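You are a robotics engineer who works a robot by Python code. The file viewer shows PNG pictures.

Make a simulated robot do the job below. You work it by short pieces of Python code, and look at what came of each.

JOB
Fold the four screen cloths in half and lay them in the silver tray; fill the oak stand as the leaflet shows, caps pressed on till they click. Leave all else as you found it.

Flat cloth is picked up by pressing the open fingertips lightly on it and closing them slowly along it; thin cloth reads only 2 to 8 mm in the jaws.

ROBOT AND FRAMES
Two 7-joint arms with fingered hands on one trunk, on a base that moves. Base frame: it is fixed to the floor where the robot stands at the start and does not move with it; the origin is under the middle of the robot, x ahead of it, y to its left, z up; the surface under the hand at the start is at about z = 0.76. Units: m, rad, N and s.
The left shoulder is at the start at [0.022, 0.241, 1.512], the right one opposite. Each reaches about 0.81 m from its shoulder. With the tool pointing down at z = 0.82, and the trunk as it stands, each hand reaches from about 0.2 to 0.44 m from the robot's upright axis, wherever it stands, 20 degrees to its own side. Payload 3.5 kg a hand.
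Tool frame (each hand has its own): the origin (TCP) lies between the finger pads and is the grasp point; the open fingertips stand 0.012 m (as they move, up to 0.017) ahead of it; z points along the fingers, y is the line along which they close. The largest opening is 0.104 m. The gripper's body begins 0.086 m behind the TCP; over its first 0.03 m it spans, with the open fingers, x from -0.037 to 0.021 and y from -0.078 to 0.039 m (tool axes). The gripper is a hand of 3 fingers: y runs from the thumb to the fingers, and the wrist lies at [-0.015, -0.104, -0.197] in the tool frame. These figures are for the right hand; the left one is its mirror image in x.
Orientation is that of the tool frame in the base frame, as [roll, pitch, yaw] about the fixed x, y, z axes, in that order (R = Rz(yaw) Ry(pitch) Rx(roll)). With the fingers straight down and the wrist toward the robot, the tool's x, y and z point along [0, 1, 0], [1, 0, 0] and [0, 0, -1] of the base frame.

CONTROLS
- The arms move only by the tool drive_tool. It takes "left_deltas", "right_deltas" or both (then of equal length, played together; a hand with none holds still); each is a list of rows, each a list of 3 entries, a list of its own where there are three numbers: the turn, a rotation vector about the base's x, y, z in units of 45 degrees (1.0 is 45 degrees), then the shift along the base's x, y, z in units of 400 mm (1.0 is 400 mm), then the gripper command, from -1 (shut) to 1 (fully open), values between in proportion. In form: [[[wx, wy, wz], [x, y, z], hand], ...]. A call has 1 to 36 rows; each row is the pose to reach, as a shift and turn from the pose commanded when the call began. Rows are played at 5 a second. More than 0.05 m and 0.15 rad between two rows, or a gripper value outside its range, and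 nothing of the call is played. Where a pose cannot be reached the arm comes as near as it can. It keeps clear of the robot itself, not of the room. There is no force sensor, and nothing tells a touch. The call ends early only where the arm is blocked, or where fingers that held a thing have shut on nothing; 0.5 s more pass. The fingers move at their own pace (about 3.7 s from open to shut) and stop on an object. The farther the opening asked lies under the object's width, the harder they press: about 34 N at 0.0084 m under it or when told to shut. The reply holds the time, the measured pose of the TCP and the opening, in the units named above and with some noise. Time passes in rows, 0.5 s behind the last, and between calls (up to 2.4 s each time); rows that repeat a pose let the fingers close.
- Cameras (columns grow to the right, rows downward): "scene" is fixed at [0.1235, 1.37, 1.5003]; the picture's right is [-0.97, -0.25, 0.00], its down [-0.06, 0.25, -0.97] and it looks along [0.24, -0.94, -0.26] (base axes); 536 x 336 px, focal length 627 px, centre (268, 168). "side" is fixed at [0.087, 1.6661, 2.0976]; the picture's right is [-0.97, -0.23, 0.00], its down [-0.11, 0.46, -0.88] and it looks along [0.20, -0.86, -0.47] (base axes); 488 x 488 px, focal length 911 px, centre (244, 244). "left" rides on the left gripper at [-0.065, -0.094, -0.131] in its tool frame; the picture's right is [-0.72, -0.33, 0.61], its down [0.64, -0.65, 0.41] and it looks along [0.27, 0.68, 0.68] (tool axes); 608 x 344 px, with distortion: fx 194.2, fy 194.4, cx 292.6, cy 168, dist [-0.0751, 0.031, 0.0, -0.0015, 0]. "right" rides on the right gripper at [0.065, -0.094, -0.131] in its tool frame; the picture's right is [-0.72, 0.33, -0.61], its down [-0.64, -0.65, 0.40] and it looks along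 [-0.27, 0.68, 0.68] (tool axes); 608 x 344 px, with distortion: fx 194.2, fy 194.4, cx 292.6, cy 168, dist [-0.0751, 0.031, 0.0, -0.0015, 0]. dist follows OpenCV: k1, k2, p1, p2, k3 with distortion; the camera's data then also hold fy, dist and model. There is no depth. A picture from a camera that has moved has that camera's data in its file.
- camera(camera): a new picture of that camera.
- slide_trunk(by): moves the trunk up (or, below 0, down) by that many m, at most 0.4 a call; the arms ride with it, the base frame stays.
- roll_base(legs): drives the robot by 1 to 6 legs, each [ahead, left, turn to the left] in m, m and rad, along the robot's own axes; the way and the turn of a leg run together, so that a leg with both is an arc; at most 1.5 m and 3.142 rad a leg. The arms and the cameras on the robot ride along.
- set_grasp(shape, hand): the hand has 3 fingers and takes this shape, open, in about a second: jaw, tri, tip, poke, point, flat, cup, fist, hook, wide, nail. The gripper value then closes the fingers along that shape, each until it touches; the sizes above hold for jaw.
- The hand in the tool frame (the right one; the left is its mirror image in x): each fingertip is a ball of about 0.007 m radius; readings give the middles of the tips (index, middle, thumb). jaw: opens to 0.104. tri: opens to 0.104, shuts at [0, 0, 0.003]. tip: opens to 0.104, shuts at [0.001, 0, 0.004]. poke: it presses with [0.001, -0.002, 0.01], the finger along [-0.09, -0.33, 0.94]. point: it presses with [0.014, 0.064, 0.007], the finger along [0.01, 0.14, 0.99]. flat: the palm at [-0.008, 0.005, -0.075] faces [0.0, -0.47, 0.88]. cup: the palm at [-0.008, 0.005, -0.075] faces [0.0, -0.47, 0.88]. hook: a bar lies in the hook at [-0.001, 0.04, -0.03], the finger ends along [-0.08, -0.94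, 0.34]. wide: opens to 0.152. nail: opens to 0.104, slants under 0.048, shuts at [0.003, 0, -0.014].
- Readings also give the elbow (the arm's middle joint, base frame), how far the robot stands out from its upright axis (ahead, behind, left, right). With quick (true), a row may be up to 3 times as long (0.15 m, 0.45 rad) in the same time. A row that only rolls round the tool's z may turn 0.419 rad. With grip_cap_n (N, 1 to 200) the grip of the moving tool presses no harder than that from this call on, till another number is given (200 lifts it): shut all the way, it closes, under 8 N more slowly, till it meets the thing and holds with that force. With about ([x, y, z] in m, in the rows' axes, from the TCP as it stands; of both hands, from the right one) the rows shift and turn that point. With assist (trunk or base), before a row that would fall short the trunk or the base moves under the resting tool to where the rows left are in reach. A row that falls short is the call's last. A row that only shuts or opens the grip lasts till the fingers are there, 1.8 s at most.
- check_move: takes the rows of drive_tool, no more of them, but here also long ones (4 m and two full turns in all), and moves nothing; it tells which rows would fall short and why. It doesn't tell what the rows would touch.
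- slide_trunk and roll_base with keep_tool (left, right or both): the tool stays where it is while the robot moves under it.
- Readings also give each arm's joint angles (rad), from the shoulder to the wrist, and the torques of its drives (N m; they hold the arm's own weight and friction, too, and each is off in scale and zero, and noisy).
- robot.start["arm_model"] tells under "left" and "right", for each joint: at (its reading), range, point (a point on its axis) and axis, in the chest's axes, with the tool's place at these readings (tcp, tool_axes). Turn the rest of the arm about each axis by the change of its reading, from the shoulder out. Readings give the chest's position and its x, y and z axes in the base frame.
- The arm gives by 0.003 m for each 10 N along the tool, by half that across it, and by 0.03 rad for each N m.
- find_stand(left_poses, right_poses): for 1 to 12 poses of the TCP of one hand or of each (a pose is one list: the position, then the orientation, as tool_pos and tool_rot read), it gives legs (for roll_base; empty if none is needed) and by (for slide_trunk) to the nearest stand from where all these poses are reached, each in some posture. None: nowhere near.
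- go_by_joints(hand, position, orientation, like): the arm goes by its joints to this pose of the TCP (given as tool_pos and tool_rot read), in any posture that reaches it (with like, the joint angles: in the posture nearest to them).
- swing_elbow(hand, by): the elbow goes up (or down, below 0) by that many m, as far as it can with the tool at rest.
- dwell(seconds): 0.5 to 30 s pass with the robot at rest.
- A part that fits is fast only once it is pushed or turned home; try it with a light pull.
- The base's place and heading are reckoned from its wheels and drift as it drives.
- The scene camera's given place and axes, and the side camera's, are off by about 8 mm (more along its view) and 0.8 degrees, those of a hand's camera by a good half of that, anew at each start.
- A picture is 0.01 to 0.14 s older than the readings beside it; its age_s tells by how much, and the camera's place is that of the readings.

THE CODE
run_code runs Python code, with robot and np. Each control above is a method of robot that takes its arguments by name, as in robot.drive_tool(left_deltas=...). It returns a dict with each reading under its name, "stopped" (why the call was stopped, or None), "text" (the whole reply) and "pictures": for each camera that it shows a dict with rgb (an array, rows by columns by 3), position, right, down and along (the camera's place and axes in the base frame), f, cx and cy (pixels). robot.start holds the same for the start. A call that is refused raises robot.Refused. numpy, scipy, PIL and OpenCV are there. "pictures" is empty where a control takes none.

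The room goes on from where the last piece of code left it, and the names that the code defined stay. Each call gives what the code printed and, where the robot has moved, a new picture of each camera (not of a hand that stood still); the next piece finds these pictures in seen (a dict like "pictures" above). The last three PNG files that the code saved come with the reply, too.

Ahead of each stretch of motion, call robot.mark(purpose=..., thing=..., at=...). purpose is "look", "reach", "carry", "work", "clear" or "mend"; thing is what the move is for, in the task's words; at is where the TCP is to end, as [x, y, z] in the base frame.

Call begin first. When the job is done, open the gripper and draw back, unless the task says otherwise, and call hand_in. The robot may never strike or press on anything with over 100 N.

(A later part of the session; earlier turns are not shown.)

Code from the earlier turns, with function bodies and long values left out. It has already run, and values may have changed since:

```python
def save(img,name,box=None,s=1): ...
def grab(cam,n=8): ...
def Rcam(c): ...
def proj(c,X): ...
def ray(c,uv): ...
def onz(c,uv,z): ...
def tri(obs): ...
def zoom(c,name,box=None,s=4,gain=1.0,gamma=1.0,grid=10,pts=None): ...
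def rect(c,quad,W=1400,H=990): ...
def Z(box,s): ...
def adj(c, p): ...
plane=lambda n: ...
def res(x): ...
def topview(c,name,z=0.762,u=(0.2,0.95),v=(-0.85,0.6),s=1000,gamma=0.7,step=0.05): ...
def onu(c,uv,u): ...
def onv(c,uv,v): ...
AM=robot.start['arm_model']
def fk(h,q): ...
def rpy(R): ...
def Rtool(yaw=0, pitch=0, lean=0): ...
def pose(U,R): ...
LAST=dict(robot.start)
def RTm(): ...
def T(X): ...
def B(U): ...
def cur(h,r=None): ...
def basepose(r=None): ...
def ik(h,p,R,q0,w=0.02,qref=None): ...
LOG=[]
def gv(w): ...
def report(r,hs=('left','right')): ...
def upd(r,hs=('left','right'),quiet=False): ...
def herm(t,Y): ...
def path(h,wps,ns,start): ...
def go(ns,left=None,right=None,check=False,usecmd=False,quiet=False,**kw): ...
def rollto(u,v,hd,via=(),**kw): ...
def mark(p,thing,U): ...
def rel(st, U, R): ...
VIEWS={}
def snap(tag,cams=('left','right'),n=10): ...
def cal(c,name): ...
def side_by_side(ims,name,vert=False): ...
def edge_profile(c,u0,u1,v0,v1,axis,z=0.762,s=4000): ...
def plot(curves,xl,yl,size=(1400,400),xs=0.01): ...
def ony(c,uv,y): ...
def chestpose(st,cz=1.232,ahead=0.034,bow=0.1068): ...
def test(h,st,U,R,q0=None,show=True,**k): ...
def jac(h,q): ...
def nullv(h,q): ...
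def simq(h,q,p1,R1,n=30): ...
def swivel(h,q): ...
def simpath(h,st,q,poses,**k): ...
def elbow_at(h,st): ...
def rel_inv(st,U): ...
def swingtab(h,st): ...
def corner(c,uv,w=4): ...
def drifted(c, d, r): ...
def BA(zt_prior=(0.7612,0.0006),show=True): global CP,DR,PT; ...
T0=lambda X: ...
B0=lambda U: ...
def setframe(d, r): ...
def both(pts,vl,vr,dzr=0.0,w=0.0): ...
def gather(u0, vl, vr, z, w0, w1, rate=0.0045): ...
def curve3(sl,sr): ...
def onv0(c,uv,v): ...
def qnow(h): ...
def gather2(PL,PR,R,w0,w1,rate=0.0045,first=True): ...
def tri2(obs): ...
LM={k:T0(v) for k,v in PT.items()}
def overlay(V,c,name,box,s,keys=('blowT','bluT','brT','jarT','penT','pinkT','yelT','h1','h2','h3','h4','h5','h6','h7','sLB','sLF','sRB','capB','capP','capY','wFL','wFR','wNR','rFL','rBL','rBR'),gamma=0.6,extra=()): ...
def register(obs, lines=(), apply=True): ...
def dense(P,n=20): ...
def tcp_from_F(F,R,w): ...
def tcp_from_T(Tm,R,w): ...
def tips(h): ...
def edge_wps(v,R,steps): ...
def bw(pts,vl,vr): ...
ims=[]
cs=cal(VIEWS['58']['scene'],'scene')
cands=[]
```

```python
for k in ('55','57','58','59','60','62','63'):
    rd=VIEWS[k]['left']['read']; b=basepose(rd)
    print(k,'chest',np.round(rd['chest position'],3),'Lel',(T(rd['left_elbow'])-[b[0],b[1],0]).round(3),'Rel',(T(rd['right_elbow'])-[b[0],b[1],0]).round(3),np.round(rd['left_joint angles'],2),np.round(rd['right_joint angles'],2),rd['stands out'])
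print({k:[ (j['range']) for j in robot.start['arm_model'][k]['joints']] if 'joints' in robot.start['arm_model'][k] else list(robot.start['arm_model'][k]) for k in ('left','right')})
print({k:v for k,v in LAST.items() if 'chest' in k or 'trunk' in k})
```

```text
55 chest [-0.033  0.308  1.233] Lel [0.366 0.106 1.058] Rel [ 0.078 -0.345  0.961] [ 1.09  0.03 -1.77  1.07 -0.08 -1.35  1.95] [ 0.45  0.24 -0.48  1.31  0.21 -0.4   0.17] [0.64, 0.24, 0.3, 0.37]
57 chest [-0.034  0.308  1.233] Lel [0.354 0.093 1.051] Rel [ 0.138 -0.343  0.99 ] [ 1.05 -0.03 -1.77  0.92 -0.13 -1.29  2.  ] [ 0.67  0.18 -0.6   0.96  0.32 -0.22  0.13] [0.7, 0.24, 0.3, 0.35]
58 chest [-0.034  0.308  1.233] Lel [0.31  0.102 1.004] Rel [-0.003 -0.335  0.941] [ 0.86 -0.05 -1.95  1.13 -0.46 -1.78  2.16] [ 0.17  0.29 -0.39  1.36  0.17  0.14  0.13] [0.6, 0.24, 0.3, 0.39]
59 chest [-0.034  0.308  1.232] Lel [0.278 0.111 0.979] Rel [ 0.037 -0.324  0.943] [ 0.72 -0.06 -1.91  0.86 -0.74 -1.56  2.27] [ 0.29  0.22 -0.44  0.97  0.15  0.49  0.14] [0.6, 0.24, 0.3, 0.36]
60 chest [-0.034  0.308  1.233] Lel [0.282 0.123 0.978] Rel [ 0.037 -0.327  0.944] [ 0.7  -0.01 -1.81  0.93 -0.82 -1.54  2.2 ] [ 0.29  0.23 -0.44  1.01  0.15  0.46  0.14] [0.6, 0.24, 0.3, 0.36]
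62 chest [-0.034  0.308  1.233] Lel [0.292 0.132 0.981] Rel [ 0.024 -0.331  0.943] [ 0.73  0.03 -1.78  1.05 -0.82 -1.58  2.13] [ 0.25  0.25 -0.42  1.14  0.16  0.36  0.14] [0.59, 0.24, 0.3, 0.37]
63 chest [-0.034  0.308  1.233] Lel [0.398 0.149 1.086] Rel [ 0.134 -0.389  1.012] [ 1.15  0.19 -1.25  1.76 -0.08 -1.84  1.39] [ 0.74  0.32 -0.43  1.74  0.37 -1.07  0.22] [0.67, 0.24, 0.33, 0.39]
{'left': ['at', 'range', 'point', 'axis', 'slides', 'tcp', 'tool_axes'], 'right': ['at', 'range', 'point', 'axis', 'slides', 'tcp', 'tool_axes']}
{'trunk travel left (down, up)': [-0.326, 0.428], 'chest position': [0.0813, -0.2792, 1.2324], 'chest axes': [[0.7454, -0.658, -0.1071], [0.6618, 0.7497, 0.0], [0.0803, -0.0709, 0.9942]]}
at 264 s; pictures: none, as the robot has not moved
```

```python
def wplan(v,yaw,uF0):
    out=[]
    for u,z,p,w in [(uF0,0.80,22,0.085),(uF0,0.7665,22,0.085),(0.34,0.7665,40,0.07),(0.326,0.7675,52,0.052),(0.3165,0.779,52,0.0)]:
        R=Rtool(yaw,p); out.append((tcp_from_F([u,v,z],R,w),R,w))
    out.append((np.array([0.375,v,1.015]),Rtool(0,27),0))
    return out
for st in [(-0.17,-0.215,-22),(-0.16,-0.23,-25)]:
    print(st)
    for h,v,yaw in (('left',-0.422,-10),('right',-0.618,-8)):
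        q=qnow(h); 
        q=simpath(h,st,q,[(a,b) for a,b,c in wplan(v,yaw,0.385)])
print(np.round(AM['left']['range'],2)); print(np.round(AM['right']['range'],2))
```

```text
(-0.17, -0.215, -22)
  left [ 0.338 -0.414  0.785] q [ 0.93  0.06 -1.57  1.22 -0.2  -1.35  1.76] elbow [ 0.171 -0.106  1.023] wrist [ 0.17 -0.37  0.93] sw 69
  left [ 0.338 -0.414  0.752] q [ 0.89  0.   -1.6   1.06 -0.24 -1.25  1.83] elbow [ 0.156 -0.117  1.015] wrist [ 0.17 -0.37  0.9 ] sw 70
  left [ 0.306 -0.416  0.743] q [ 0.76 -0.13 -1.77  0.84 -0.59 -1.4   2.12] elbow [ 0.108 -0.14   0.993] wrist [ 0.1  -0.37  0.83] sw 71
  left [ 0.303 -0.418  0.744] q [ 0.66 -0.36 -1.88  0.33 -0.75 -1.37  2.38] elbow [ 0.047 -0.185  0.993] wrist [ 0.09 -0.36  0.78] sw 74
  left [ 0.309 -0.421  0.776] q [ 0.76 -0.18 -1.84  0.75 -0.72 -1.51  2.2 ] elbow [ 0.098 -0.152  0.993] wrist [ 0.1  -0.37  0.82] sw 74
  left [ 0.375 -0.422  1.015] q [ 1.21  0.03 -1.29  1.51 -0.08 -1.82  1.46] elbow [ 0.216 -0.132  1.1  ] wrist [ 0.19 -0.41  1.14] sw 65
  right [ 0.338 -0.611  0.785] q [ 0.47  0.19 -0.31  1.25  0.31 -0.53 -0.03] elbow [-0.106 -0.552  0.961] wrist [ 0.17 -0.6   0.93] sw 20
  right [ 0.338 -0.611  0.752] q [ 0.49  0.18 -0.34  1.1   0.34 -0.4  -0.07] elbow [-0.099 -0.55   0.963] wrist [ 0.17 -0.6   0.9 ] sw 21
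  right [ 0.306 -0.613  0.743] q [ 0.34  0.27 -0.44  1.08  0.42  0.13 -0.06] elbow [-0.149 -0.556  0.95 ] wrist [ 0.1  -0.6   0.83] sw 31
  right [ 0.303 -0.615  0.744] q [ 0.39  0.25 -0.52  0.84  0.4   0.54  0.02] elbow [-0.135 -0.554  0.953] wrist [ 0.08 -0.6   0.78] sw 35
  right [ 0.309 -0.617  0.776] q [ 0.34  0.28 -0.47  1.05  0.42  0.39 -0.03] elbow [-0.152 -0.559  0.95 ] wrist [ 0.09 -0.6   0.82] sw 33
  right [ 0.375 -0.618  1.015] q [ 0.78  0.35 -0.36  1.59  0.56 -0.98  0.02] elbow [-0.06  -0.621  1.023] wrist [ 0.19 -0.63  1.14] sw 29
(-0.16, -0.23, -25)
  left [ 0.338 -0.414  0.785] q [ 0.9   0.17 -1.57  1.37 -0.22 -1.43  1.79] elbow [ 0.196 -0.105  1.018] wrist [ 0.17 -0.37  0.93] sw 70
  left [ 0.338 -0.414  0.752] q [ 0.86  0.13 -1.6   1.23 -0.25 -1.35  1.85] elbow [ 0.183 -0.114  1.009] wrist [ 0.17 -0.37  0.9 ] sw 70
  left [ 0.306 -0.416  0.743] q [ 0.75 -0.01 -1.76  1.02 -0.6  -1.5   2.1 ] elbow [ 0.137 -0.137  0.985] wrist [ 0.1  -0.37  0.83] sw 70
  left [ 0.303 -0.418  0.744] q [ 0.68 -0.15 -1.84  0.7  -0.75 -1.54  2.28] elbow [ 0.099 -0.165  0.979] wrist [ 0.09 -0.36  0.78] sw 72
  left [ 0.309 -0.421  0.776] q [ 0.75 -0.05 -1.82  0.95 -0.73 -1.62  2.16] elbow [ 0.129 -0.148  0.986] wrist [ 0.1  -0.37  0.82] sw 73
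  left [ 0.375 -0.422  1.015] q [ 1.17  0.14 -1.28  1.67 -0.09 -1.91  1.46] elbow [ 0.24  -0.136  1.091] wrist [ 0.19 -0.41  1.14] sw 65
  right [ 0.338 -0.611  0.785] q [ 0.47  0.13 -0.34  1.26  0.26 -0.54 -0.03] elbow [-0.107 -0.553  0.958] wrist [ 0.17 -0.6   0.93] sw 18
  right [ 0.338 -0.611  0.752] q [ 0.49  0.12 -0.37  1.11  0.29 -0.41 -0.05] elbow [-0.101 -0.552  0.96 ] wrist [ 0.17 -0.6   0.9 ] sw 19
  right [ 0.306 -0.613  0.743] q [ 0.34  0.21 -0.45  1.09  0.36  0.12 -0.05] elbow [-0.151 -0.557  0.946] wrist [ 0.1  -0.6   0.83] sw 27
  right [ 0.303 -0.615  0.744] q [ 0.38  0.2  -0.53  0.86  0.34  0.52  0.01] elbow [-0.138 -0.556  0.949] wrist [ 0.08 -0.6   0.78] sw 31
  right [ 0.309 -0.617  0.776] q [ 0.33  0.23 -0.48  1.06  0.36  0.37 -0.03] elbow [-0.154 -0.56   0.946] wrist [ 0.09 -0.6   0.82] sw 29
  right [ 0.375 -0.618  1.015] q [ 0.79  0.29 -0.4   1.6   0.52 -1.    0.03] elbow [-0.059 -0.625  1.02 ] wrist [ 0.19 -0.63  1.14] sw 28
[[-1.15  2.97]
 [-0.4   2.57]
 [-2.57  2.57]
 [ 0.03  2.51]
 [-2.86  2.86]
 [-2.01  2.01]
 [-3.    3.  ]]
[[-1.15  2.97]
 [-0.4   2.57]
 [-2.57  2.57]
 [ 0.03  2.51]
 [-2.86  2.86]
 [-2.01  2.01]
 [-3.    3.  ]]
at 264 s; pictures: none, as the robot has not moved
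```

```python
ST=(-0.155,-0.21,-25)
for h,v,yaw in (('left',-0.422,-10),('right',-0.618,-8)):
    q=simpath(h,ST,qnow(h),[(a,b) for a,b,c in wplan(v,yaw,0.385)])
    print(h, rel_inv(ST,cur(h)[0]).round(3), elbow_at(h,ST).round(3))
# check_move of the same arm poses at the present stand (table is not tested)
w={h:[(*rel(ST,a,b),c) for a,b,c in wplan(v,yaw,0.385)] for h,v,yaw in (('left',-0.422,-10),('right',-0.618,-8))}
go([5,2,5,4,4,12],check=True,**w);
```

```text
left [ 0.338 -0.414  0.785] q [ 0.91  0.1  -1.57  1.29 -0.21 -1.42  1.79] elbow [ 0.193 -0.105  1.019] wrist [ 0.17 -0.37  0.93] sw 69
  left [ 0.338 -0.414  0.752] q [ 0.87  0.05 -1.59  1.15 -0.25 -1.34  1.85] elbow [ 0.179 -0.114  1.011] wrist [ 0.17 -0.37  0.9 ] sw 69
  left [ 0.306 -0.416  0.743] q [ 0.75 -0.09 -1.76  0.92 -0.58 -1.48  2.11] elbow [ 0.13  -0.138  0.988] wrist [ 0.1  -0.37  0.83] sw 70
  left [ 0.303 -0.418  0.744] q [ 0.67 -0.27 -1.86  0.52 -0.73 -1.49  2.32] elbow [ 0.081 -0.172  0.985] wrist [ 0.09 -0.36  0.78] sw 72
  left [ 0.309 -0.421  0.776] q [ 0.75 -0.14 -1.83  0.83 -0.71 -1.59  2.18] elbow [ 0.12  -0.15   0.989] wrist [ 0.1  -0.37  0.82] sw 73
  left [ 0.375 -0.422  1.015] q [ 1.18  0.07 -1.28  1.59 -0.09 -1.9   1.47] elbow [ 0.238 -0.135  1.094] wrist [ 0.19 -0.41  1.14] sw 64
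left [ 0.341 -0.452  0.876] [ 0.208 -0.145  1.046]
  right [ 0.338 -0.611  0.785] q [ 0.48  0.18 -0.35  1.25  0.34 -0.52 -0.06] elbow [-0.106 -0.547  0.962] wrist [ 0.17 -0.6   0.93] sw 21
  right [ 0.338 -0.611  0.752] q [ 0.5   0.17 -0.38  1.1   0.38 -0.39 -0.1 ] elbow [-0.099 -0.546  0.964] wrist [ 0.17 -0.6   0.9 ] sw 22
  right [ 0.306 -0.613  0.743] q [ 0.37  0.28 -0.52  1.07  0.49  0.15 -0.09] elbow [-0.147 -0.557  0.953] wrist [ 0.1  -0.6   0.83] sw 34
  right [ 0.303 -0.615  0.744] q [ 0.41  0.26 -0.62  0.84  0.46  0.55  0.01] elbow [-0.133 -0.555  0.955] wrist [ 0.08 -0.6   0.78] sw 40
  right [ 0.309 -0.617  0.776] q [ 0.37  0.3  -0.56  1.04  0.48  0.41 -0.05] elbow [-0.15  -0.561  0.953] wrist [ 0.09 -0.6   0.82] sw 37
  right [ 0.375 -0.618  1.015] q [ 0.79  0.33 -0.39  1.59  0.58 -0.98 -0.01] elbow [-0.06  -0.616  1.024] wrist [ 0.19 -0.63  1.14] sw 29
right [ 0.324 -0.647  0.875] [-0.126 -0.598  0.974]
every row is in reach
left fingertips at the last pose, as now bent (base frame): [[0.527, -0.616, 1.025], [0.532, -0.6, 1.025], [0.473, -0.594, 0.997]]
right fingertips at the last pose, as now bent (base frame): [[0.476, -0.794, 1.026], [0.471, -0.81, 1.026], [0.418, -0.783, 0.997]]
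at 264 s; pictures: scene, side
```

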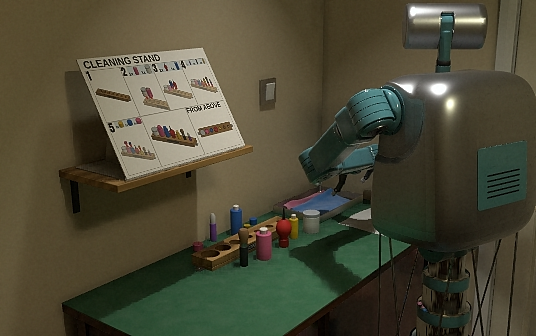

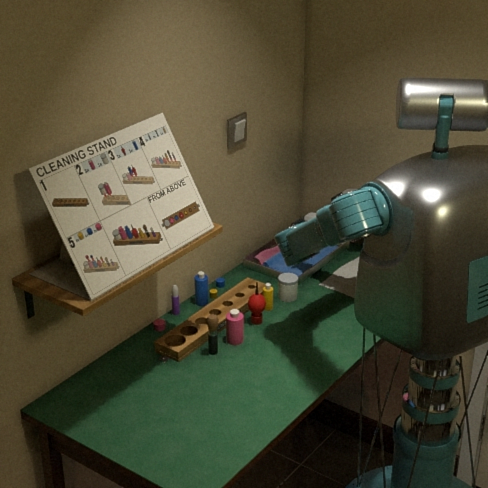

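```python
ST=(-0.155,-0.208,-24.5)
mark('reach','white screen cloth',[0.338,-0.52,0.785])
r=rollto(*ST)
V=snap('70',('left','right','scene','side'),8)
overlay(V,'left','a.png',(0,0,608,344),2)
overlay(V,'right','b.png',(0,0,608,344),2)
zoom(V['side'],'c.png',(230,190,460,340),5,gamma=0.7)
```

```text
t 266.1 stopped None base [ -0.159  -0.209 -23.819] chest z 1.2325 out [0.67, 0.24, 0.29, 0.41]
  left [ 0.3417 -0.436   0.8755] z-axis [ 0.409 -0.034 -0.912] y-axis [ 0.91  -0.064  0.41 ] w 0.0484 elbow [ 0.202 -0.132  1.046] q [ 1.01  0.01 -1.48  1.38 -0.15 -1.66  1.69] 
     tips [[-0.0061, 0.0314, 0.0032], [0.0112, 0.0322, 0.0039], [0.0002, -0.0329, 0.0026]] tau [15.18, -1.92, 5.43, 3.28, -0.96, -0.06, 0.02]
  right [ 0.3281 -0.6313  0.8753] z-axis [ 0.407 -0.027 -0.913] y-axis [ 0.911 -0.054  0.408] w 0.0493 elbow [-0.121 -0.593  0.974] q [ 0.48  0.36 -0.33  1.55  0.52 -0.74 -0.07] 
     tips [[0.0055, 0.0315, 0.0043], [-0.0109, 0.032, 0.004], [-0.0005, -0.033, 0.0028]] tau [11.72, 1.93, 3.36, 5.88, 0.13, 0.87, 0.11]
at 266 s; pictures: scene, right, left, side, a.png, b.png, c.png
```

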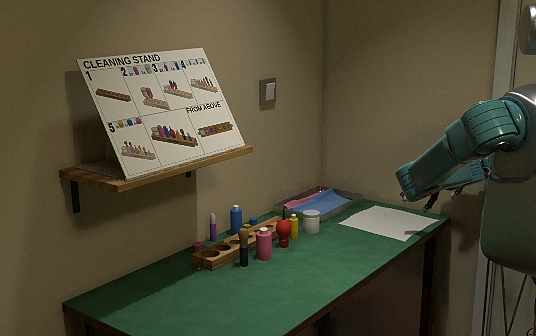

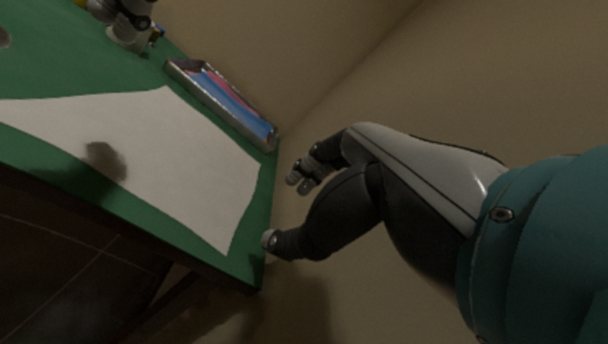

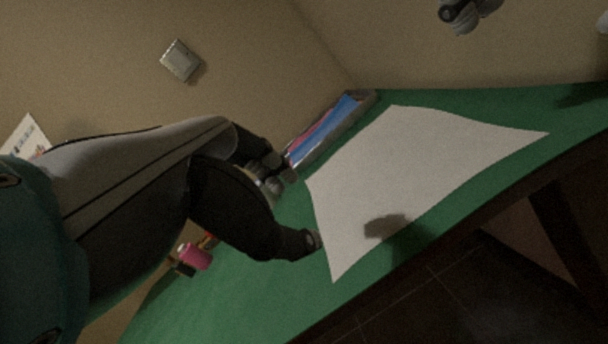

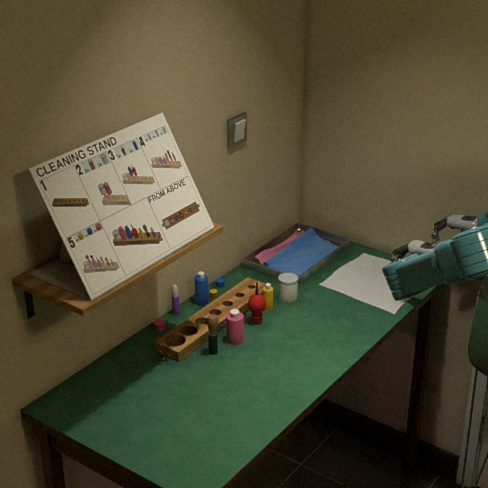

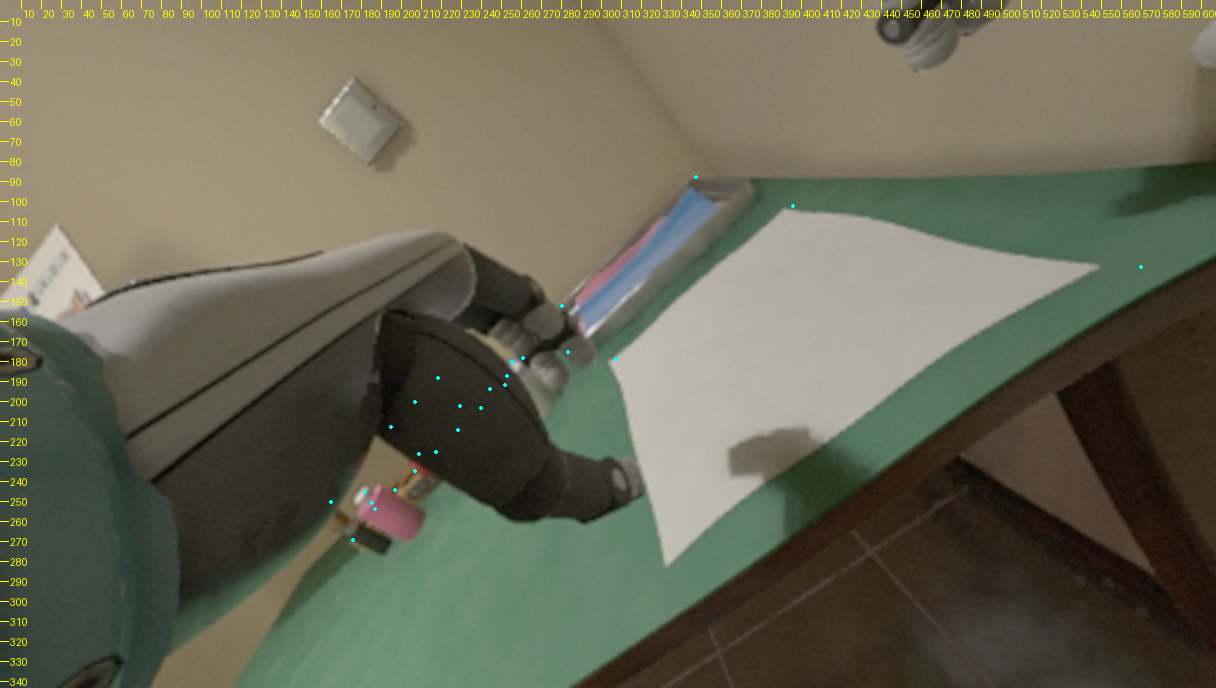

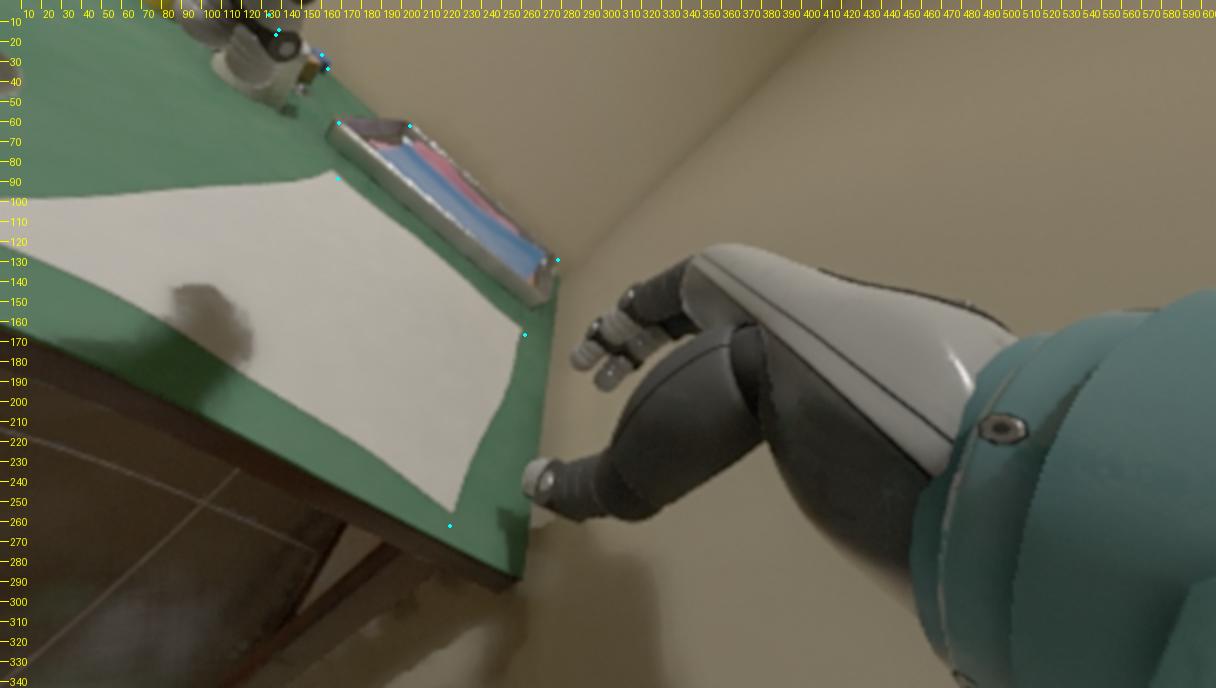

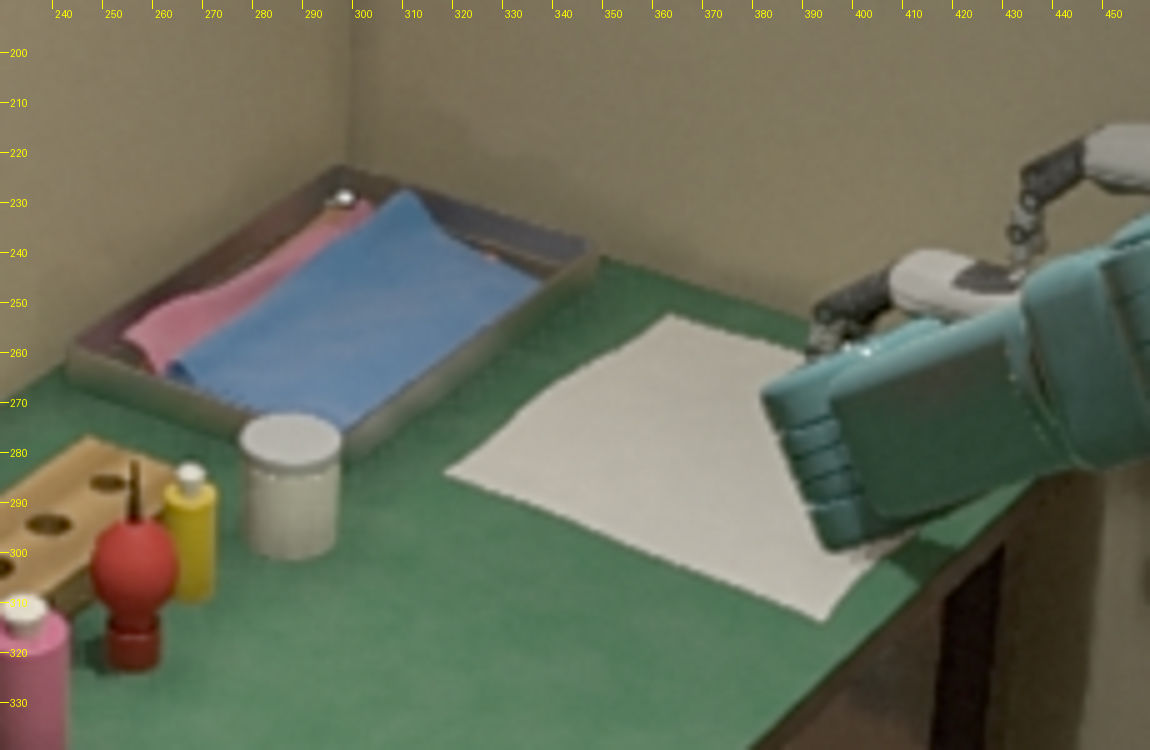

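```python
L=cal(V['left'],'left'); Rr=cal(V['right'],'right')
a=topview(L,None,0.761,(0.28,0.68),(-0.73,-0.35),1800,0.6); b=topview(Rr,None,0.761,(0.28,0.68),(-0.73,-0.35),1800,0.6)
side_by_side([a,b],'a.png')
print('NR',tri([(L,(549.5,133)),(Rr,(226.3,256))]))
print('FR',tri([(L,(391.5,104)),(Rr,(260.5,163))]))
print('FL',tri([(L,(304,179.5)),(Rr,(166,84.5))]))
for c,uv in ((L,(549.5,133)),(Rr,(226.3,256)),(L,(391.5,104)),(Rr,(260.5,163)),(L,(304,179.5)),(Rr,(166,84.5)),(L,(333,283))): print(T(onz(c,uv,0.761)).round(4))
S=cal(V['side'],'side')
for uv in ((363.5,252.2),(318,284),(394.2,314)): print('side',T0(onz(S,uv,0.761)).round(4))
print({k:np.round(v,4) for k,v in LM.items()})
```

```text
NR (array([ 0.08663469, -0.72290758,  0.75611411]), [array([0., 0.]), array([ 0., -0.])])
FR (array([ 0.31218884, -0.81263764,  0.76552581]), [array([-0.4, -0.4]), array([-0.3,  0.4])])
FL (array([ 0.39377949, -0.58687481,  0.77271345]), [array([0.1, 0.1]), array([ 0.1, -0.2])])
[ 0.3414 -0.6405  0.761 ]
[ 0.3412 -0.6422  0.761 ]
[ 0.5946 -0.6484  0.761 ]
[ 0.5996 -0.648   0.761 ]
[ 0.6073 -0.3997  0.761 ]
[ 0.6049 -0.3963  0.761 ]
[ 0.3455 -0.3925  0.761 ]
side [ 0.586  -0.6543  0.761 ]
side [ 0.597  -0.4061  0.761 ]
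side [ 0.3416 -0.3909  0.761 ]
{'bFL': array([0.5969, 0.158 , 0.7612]), 'bFR': array([ 0.5858, -0.0909,  0.7613]), 'bNL': array([0.3441, 0.1713, 0.7614]), 'bNR': array([ 0.3335, -0.0777,  0.7608]), 'blowT': array([ 0.6272, -0.1368,  0.8848]), 'bluT': array([ 0.8072, -0.1263,  0.8581]), 'brT': array([0.6385, 0.0386, 0.8702]), 'capB': array([ 0.8206, -0.2297,  0.783 ]), 'capP': array([0.8194, 0.0394, 0.7797]), 'capY': array([ 0.8016, -0.1732,  0.7799]), 'h1': array([0.7167, 0.0967, 0.7927]), 'h2': array([0.7176, 0.0405, 0.7926]), 'h3': array([ 0.7167, -0.0163,  0.7927]), 'h4': array([ 0.7163, -0.0709,  0.7926]), 'h5': array([ 0.7164, -0.1271,  0.7927]), 'h6': array([ 0.7164, -0.1828,  0.7926]), 'h7': array([ 0.7168, -0.2387,  0.7925]), 'jarT': array([ 0.6287, -0.2927,  0.8262]), 'oFL': array([0.5923, 0.4464, 0.7622]), 'oFR': array([0.5918, 0.1956, 0.7612]), 'oNR': array([0.3385, 0.1985, 0.7611]), 'pFL': array([ 0.5902, -0.1174,  0.7614]), 'pNL': array([ 0.3377, -0.1168,  0.7611]), 'pNR': array([ 0.3392, -0.367 ,  0.7613]), 'penT': array([ 0.8313, -0.0426,  0.8526]), 'pinkT': array([ 0.6207, -0.0297,  0.8502]), 'sLB': array([0.7558, 0.1329, 0.7927]), 'sLF': array([0.6757, 0.1335, 0.7927]), 'sRB': array([ 0.7554, -0.2757,  0.7927]), 'tBL': array([0.8549, 0.4969, 0.7602]), 'yelT': array([ 0.6414, -0.2116,  0.838 ]), 'pFR': array([ 0.5929, -0.3703,  0.7612]), 'wFL': array([ 0.5955, -0.4083,  0.7613]), 'wFR': array([ 0.5862, -0.6541,  0.7612]), 'wNR': array([ 0.3325, -0.6426,  0.7612]), 'tNR': array([ 0.3162, -0.6932,  0.7612]), 'rBL': array([ 0.8348, -0.3617,  0.7887]), 'rBR': array([ 0.8364, -0.6614,  0.7886]), 'oNL': array([0.3379, 0.4478, 0.7614]), 'tNL': array([0.3169, 0.4971, 0.7612]), 'rFL': array([ 0.6446, -0.3628,  0.7888])}
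at 266 s; pictures: a.png
```

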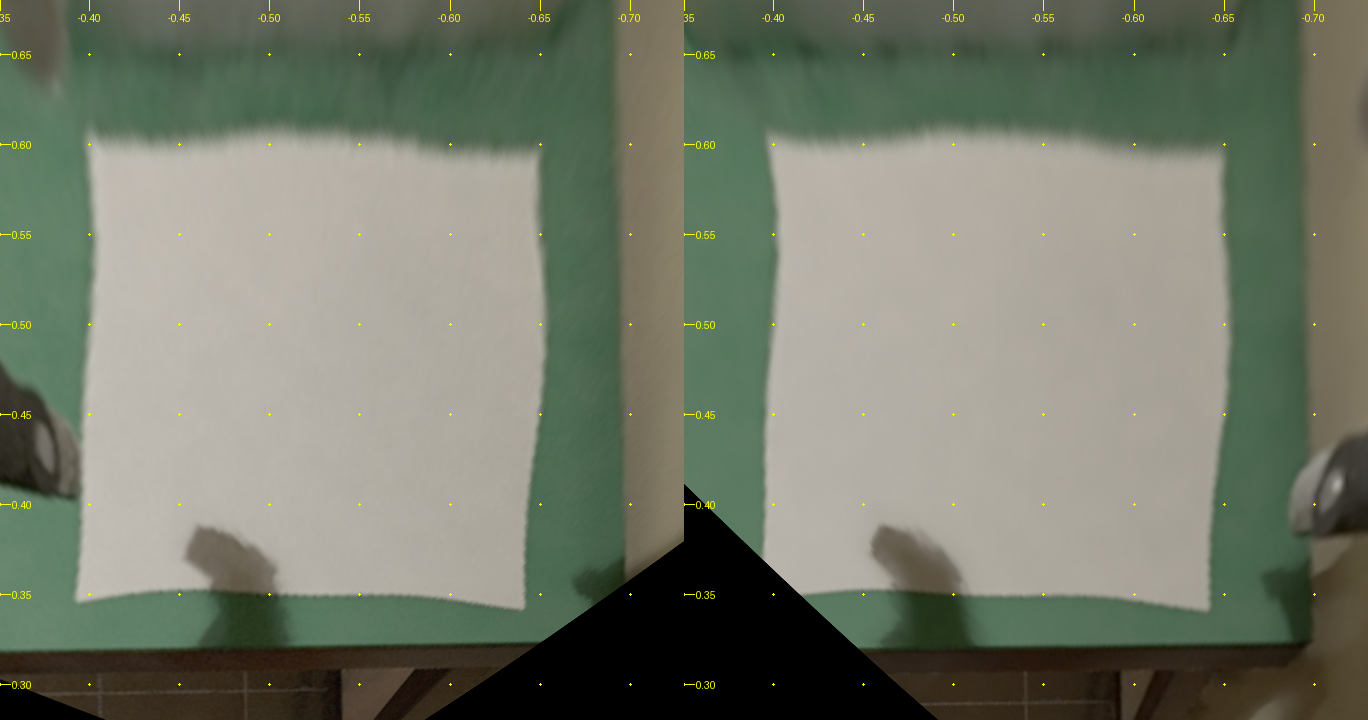

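```python
LM['wNL']=np.array([0.3416,-0.3925,0.7612])
def px(c,U): return proj(c,B(np.array([U])))[0]
lines=[(L,px(L,[0.3188,-0.38,0.761]),0.761,0.3145),(L,px(L,[0.3215,-0.55,0.761]),0.761,0.3145),(Rr,px(Rr,[0.320,-0.48,0.761]),0.761,0.3145),(Rr,px(Rr,[0.323,-0.68,0.761]),0.761,0.3145)]
register([(Rr,(226.3,256),LM['wNR']),(L,(391.5,104),LM['wFR']),(Rr,(260.5,163),LM['wFR']),(L,(304,179.5),LM['wFL']),(Rr,(166,84.5),LM['wFL']),(L,(333,283),LM['wNL'])],lines)
a=topview(L,None,0.761,(0.28,0.45),(-0.73,-0.35),3500,0.6,step=0.02); b=topview(Rr,None,0.761,(0.28,0.45),(-0.73,-0.35),3500,0.6,step=0.02)
side_by_side([a,b],'a.png',vert=True)
print(cur('left')[0],cur('right')[0])
```

```text
base [ -0.1593  -0.2086 -23.819 ] -> [ -0.1587  -0.1986 -25.0807] res [-0.2 -0.5 -0.6  0.1 -0.3  0.6  1.1  0.9  0.9  2.1 -0.7  0.7  0.7  0.
  0.  -1. ]
[ 0.33719694 -0.43688752  0.8755    ] [ 0.3192876  -0.63185438  0.8753    ]
at 266 s; pictures: a.png
```

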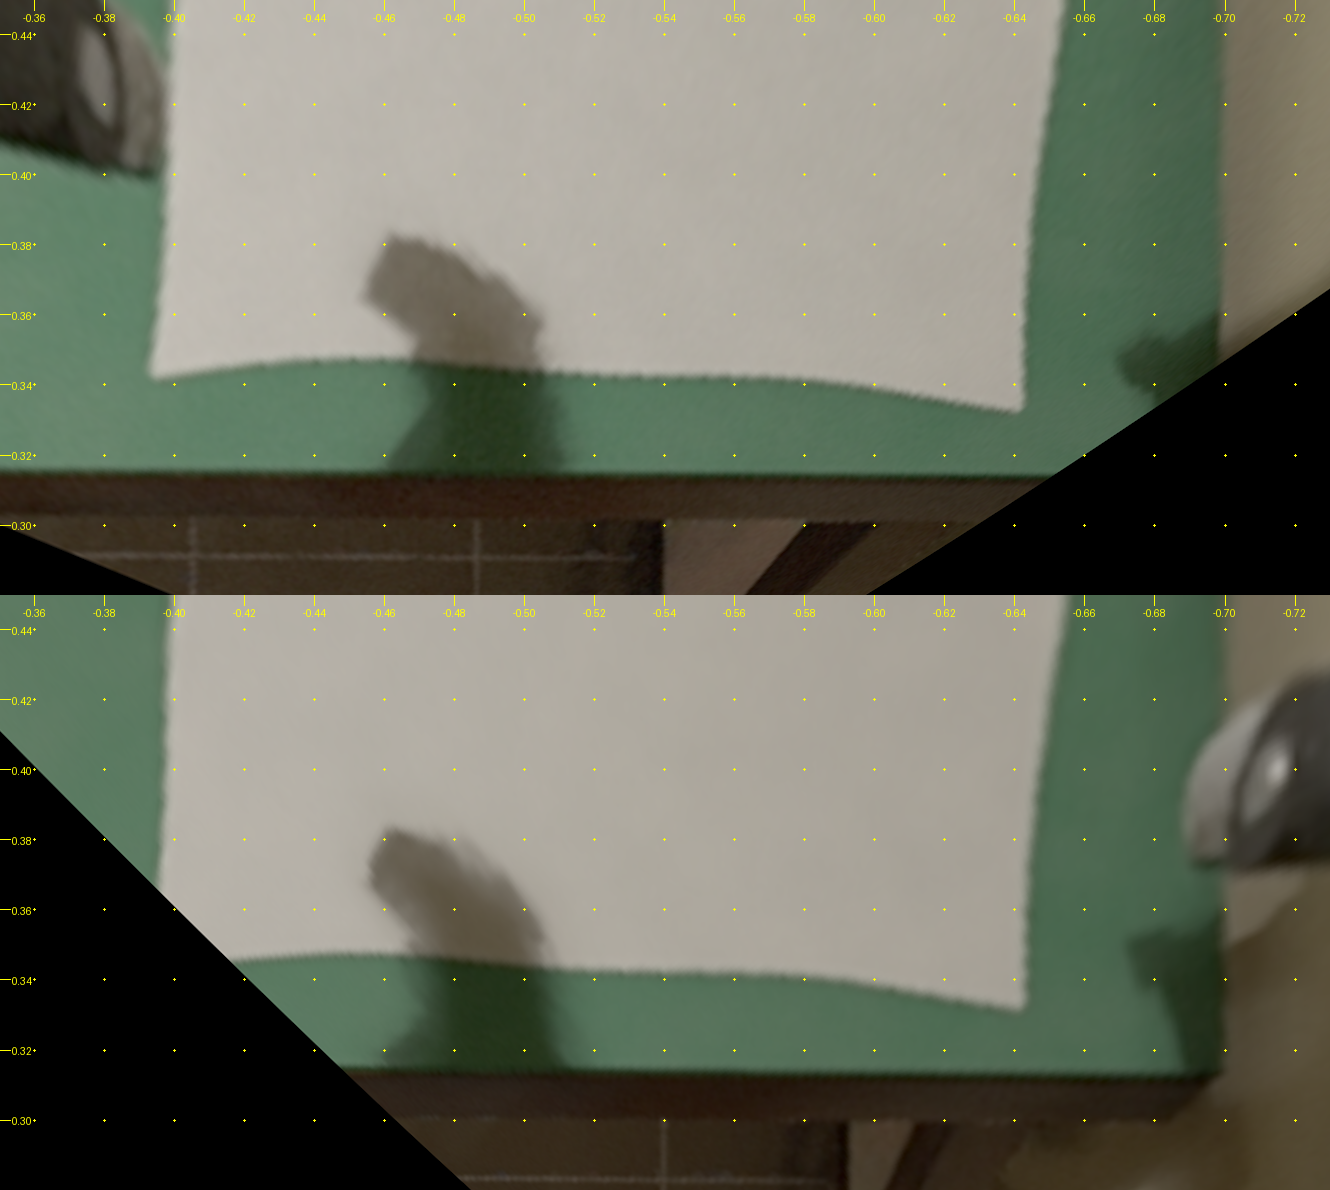

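```python
for rd in LOG:
    if 0.075<rd.get('left_gripper_width',0)<0.1: print(rd['left_gripper_width'],rd['left_fingertips'],rd['right_gripper_width'],rd['right_fingertips'])
RL,RR=Rtool(-10,25),Rtool(-5,25)
wl=edge_wps(-0.419,RL,[(0.387,0.80,0.088),(0.387,0.7665,0.088),(0.362,0.7665,0.088)])
wr=edge_wps(-0.617,RR,[(0.378,0.80,0.088),(0.378,0.7665,0.088),(0.356,0.7665,0.088)])
go([8,4,6],check=True,left=wl,right=wr)
mark('reach','white screen cloth',(wl[1][0]+wr[1][0])/2)
r=go([8,4],left=wl[:2],right=wr[:2])
print(tips('left'),tips('right'))
V=snap('71',('left','right'),4)
```

```text
0.0853 [[-0.006, 0.0484, 0.0043], [0.0117, 0.0492, 0.0041], [0.0, -0.0503, 0.0034]] 0.0843 [[0.0054, 0.0486, 0.004], [-0.0113, 0.0487, 0.0038], [-0.0004, -0.0505, 0.0036]]
0.0787 [[-0.0065, 0.0459, 0.0043], [0.011, 0.0462, 0.004], [-0.0002, -0.0469, 0.0027]] 0.0766 [[0.0071, 0.0448, 0.0047], [-0.0107, 0.0453, 0.0046], [0.0001, -0.0464, 0.0033]]
every row is in reach
left fingertips at the last pose, as now bent (base frame): [[0.171, -0.516, 0.758], [0.18, -0.501, 0.758], [0.123, -0.481, 0.732]]
right fingertips at the last pose, as now bent (base frame): [[0.103, -0.691, 0.759], [0.096, -0.707, 0.758], [0.047, -0.671, 0.732]]
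t 269.0 stopped None base [ -0.159  -0.199 -25.081] chest z 1.2323 out [0.68, 0.24, 0.3, 0.38]
  left [ 0.3395 -0.4108  0.7493] z-axis [ 0.419 -0.072 -0.905] y-axis [ 0.892 -0.154  0.425] w 0.089 elbow [ 0.171 -0.115  1.007] q [ 0.85  0.01 -1.61  1.07 -0.31 -1.33  1.89] 
     tips [[-0.0065, 0.0521, 0.0044], [0.011, 0.0513, 0.0033], [-0.0002, -0.0526, 0.003]] tau [12.32, -1.56, 3.96, 3.03, -0.54, -0.18, 0.0]
  right [ 0.3301 -0.6126  0.7492] z-axis [ 0.421 -0.038 -0.906] y-axis [ 0.903 -0.076  0.423] w 0.0868 elbow [-0.11  -0.561  0.97 ] q [ 0.52  0.27 -0.5   1.08  0.64 -0.28 -0.23] 
     tips [[0.0071, 0.0513, 0.0033], [-0.0109, 0.0512, 0.0035], [0.0002, -0.0516, 0.0033]] tau [10.53, 1.5, 2.76, 5.3, 0.02, 0.64, 0.15]
[[ 0.3867 -0.4255  0.7674]
 [ 0.3885 -0.4081  0.7681]
 [ 0.2938 -0.4031  0.7242]] [[ 0.3785 -0.6096  0.7679]
 [ 0.3769 -0.6275  0.7677]
 [ 0.285  -0.6087  0.7244]]
at 269 s; pictures: scene, right, left, side
```

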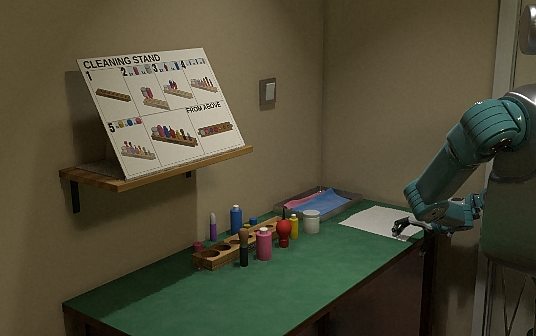

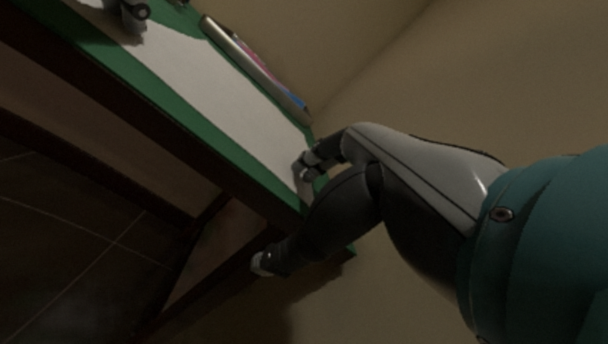

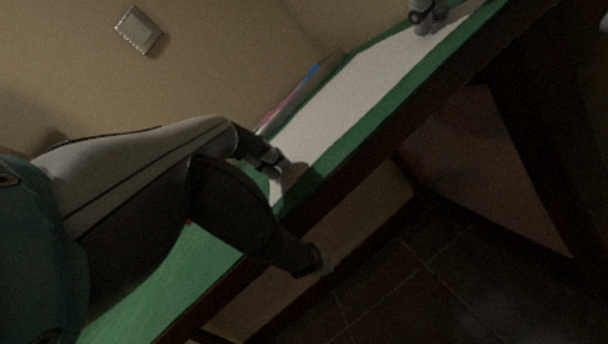

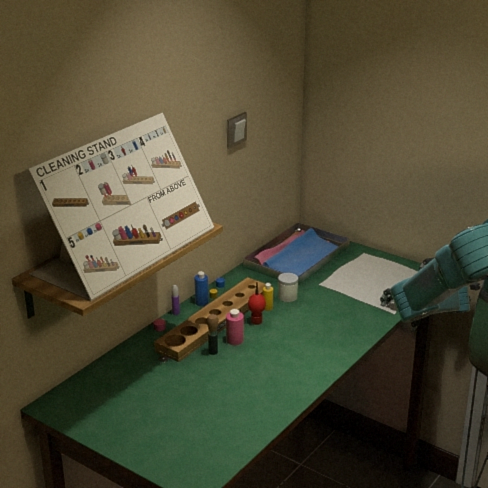

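```python
mark('work','white screen cloth',[0.30,-0.515,0.749])
wl=edge_wps(-0.419,RL,[(0.360,0.7663,0.088)])
wr=edge_wps(-0.617,RR,[(0.355,0.7663,0.088)])
r=go([8],left=wl,right=wr)
print(tips('left'),tips('right'))
V=snap('72',('left','right','side'),6)
L=cal(V['left'],'left'); Rr=cal(V['right'],'right')
a=topview(L,None,0.761,(0.28,0.45),(-0.73,-0.35),3500,0.6,step=0.02); b=topview(Rr,None,0.761,(0.28,0.45),(-0.73,-0.35),3500,0.6,step=0.02)
side_by_side([a,b],'a.png',vert=True)
```

```text
t 271.1 stopped None base [ -0.159  -0.199 -25.081] chest z 1.2322 out [0.66, 0.24, 0.29, 0.39]
  left [ 0.3136 -0.4103  0.7487] z-axis [ 0.419 -0.074 -0.905] y-axis [ 0.892 -0.154  0.426] w 0.088 elbow [ 0.163 -0.112  1.   ] q [ 0.82  0.01 -1.62  1.13 -0.34 -1.4   1.89] 
     tips [[-0.0065, 0.0521, 0.0044], [0.0114, 0.0507, 0.0025], [-0.0002, -0.0526, 0.003]] tau [10.02, -2.39, 3.45, 3.46, -0.03, 0.22, -0.02]
  right [ 0.3076 -0.6132  0.7489] z-axis [ 0.424 -0.041 -0.905] y-axis [ 0.901 -0.082  0.426] w 0.0853 elbow [-0.135 -0.559  0.961] q [ 0.42  0.3  -0.45  1.19  0.59 -0.3  -0.21] 
     tips [[0.0071, 0.0513, 0.0033], [-0.0109, 0.0512, 0.0035], [0.0002, -0.0516, 0.0033]] tau [8.2, 2.37, 2.22, 4.22, 0.04, 0.07, 0.06]
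[[ 0.3608 -0.425   0.7669]
 [ 0.3618 -0.407   0.768 ]
 [ 0.2679 -0.4026  0.7236]] [[ 0.3559 -0.6105  0.7677]
 [ 0.3542 -0.6284  0.7675]
 [ 0.2625 -0.609   0.724 ]]
at 271 s; pictures: scene, right, left, side, a.png
```

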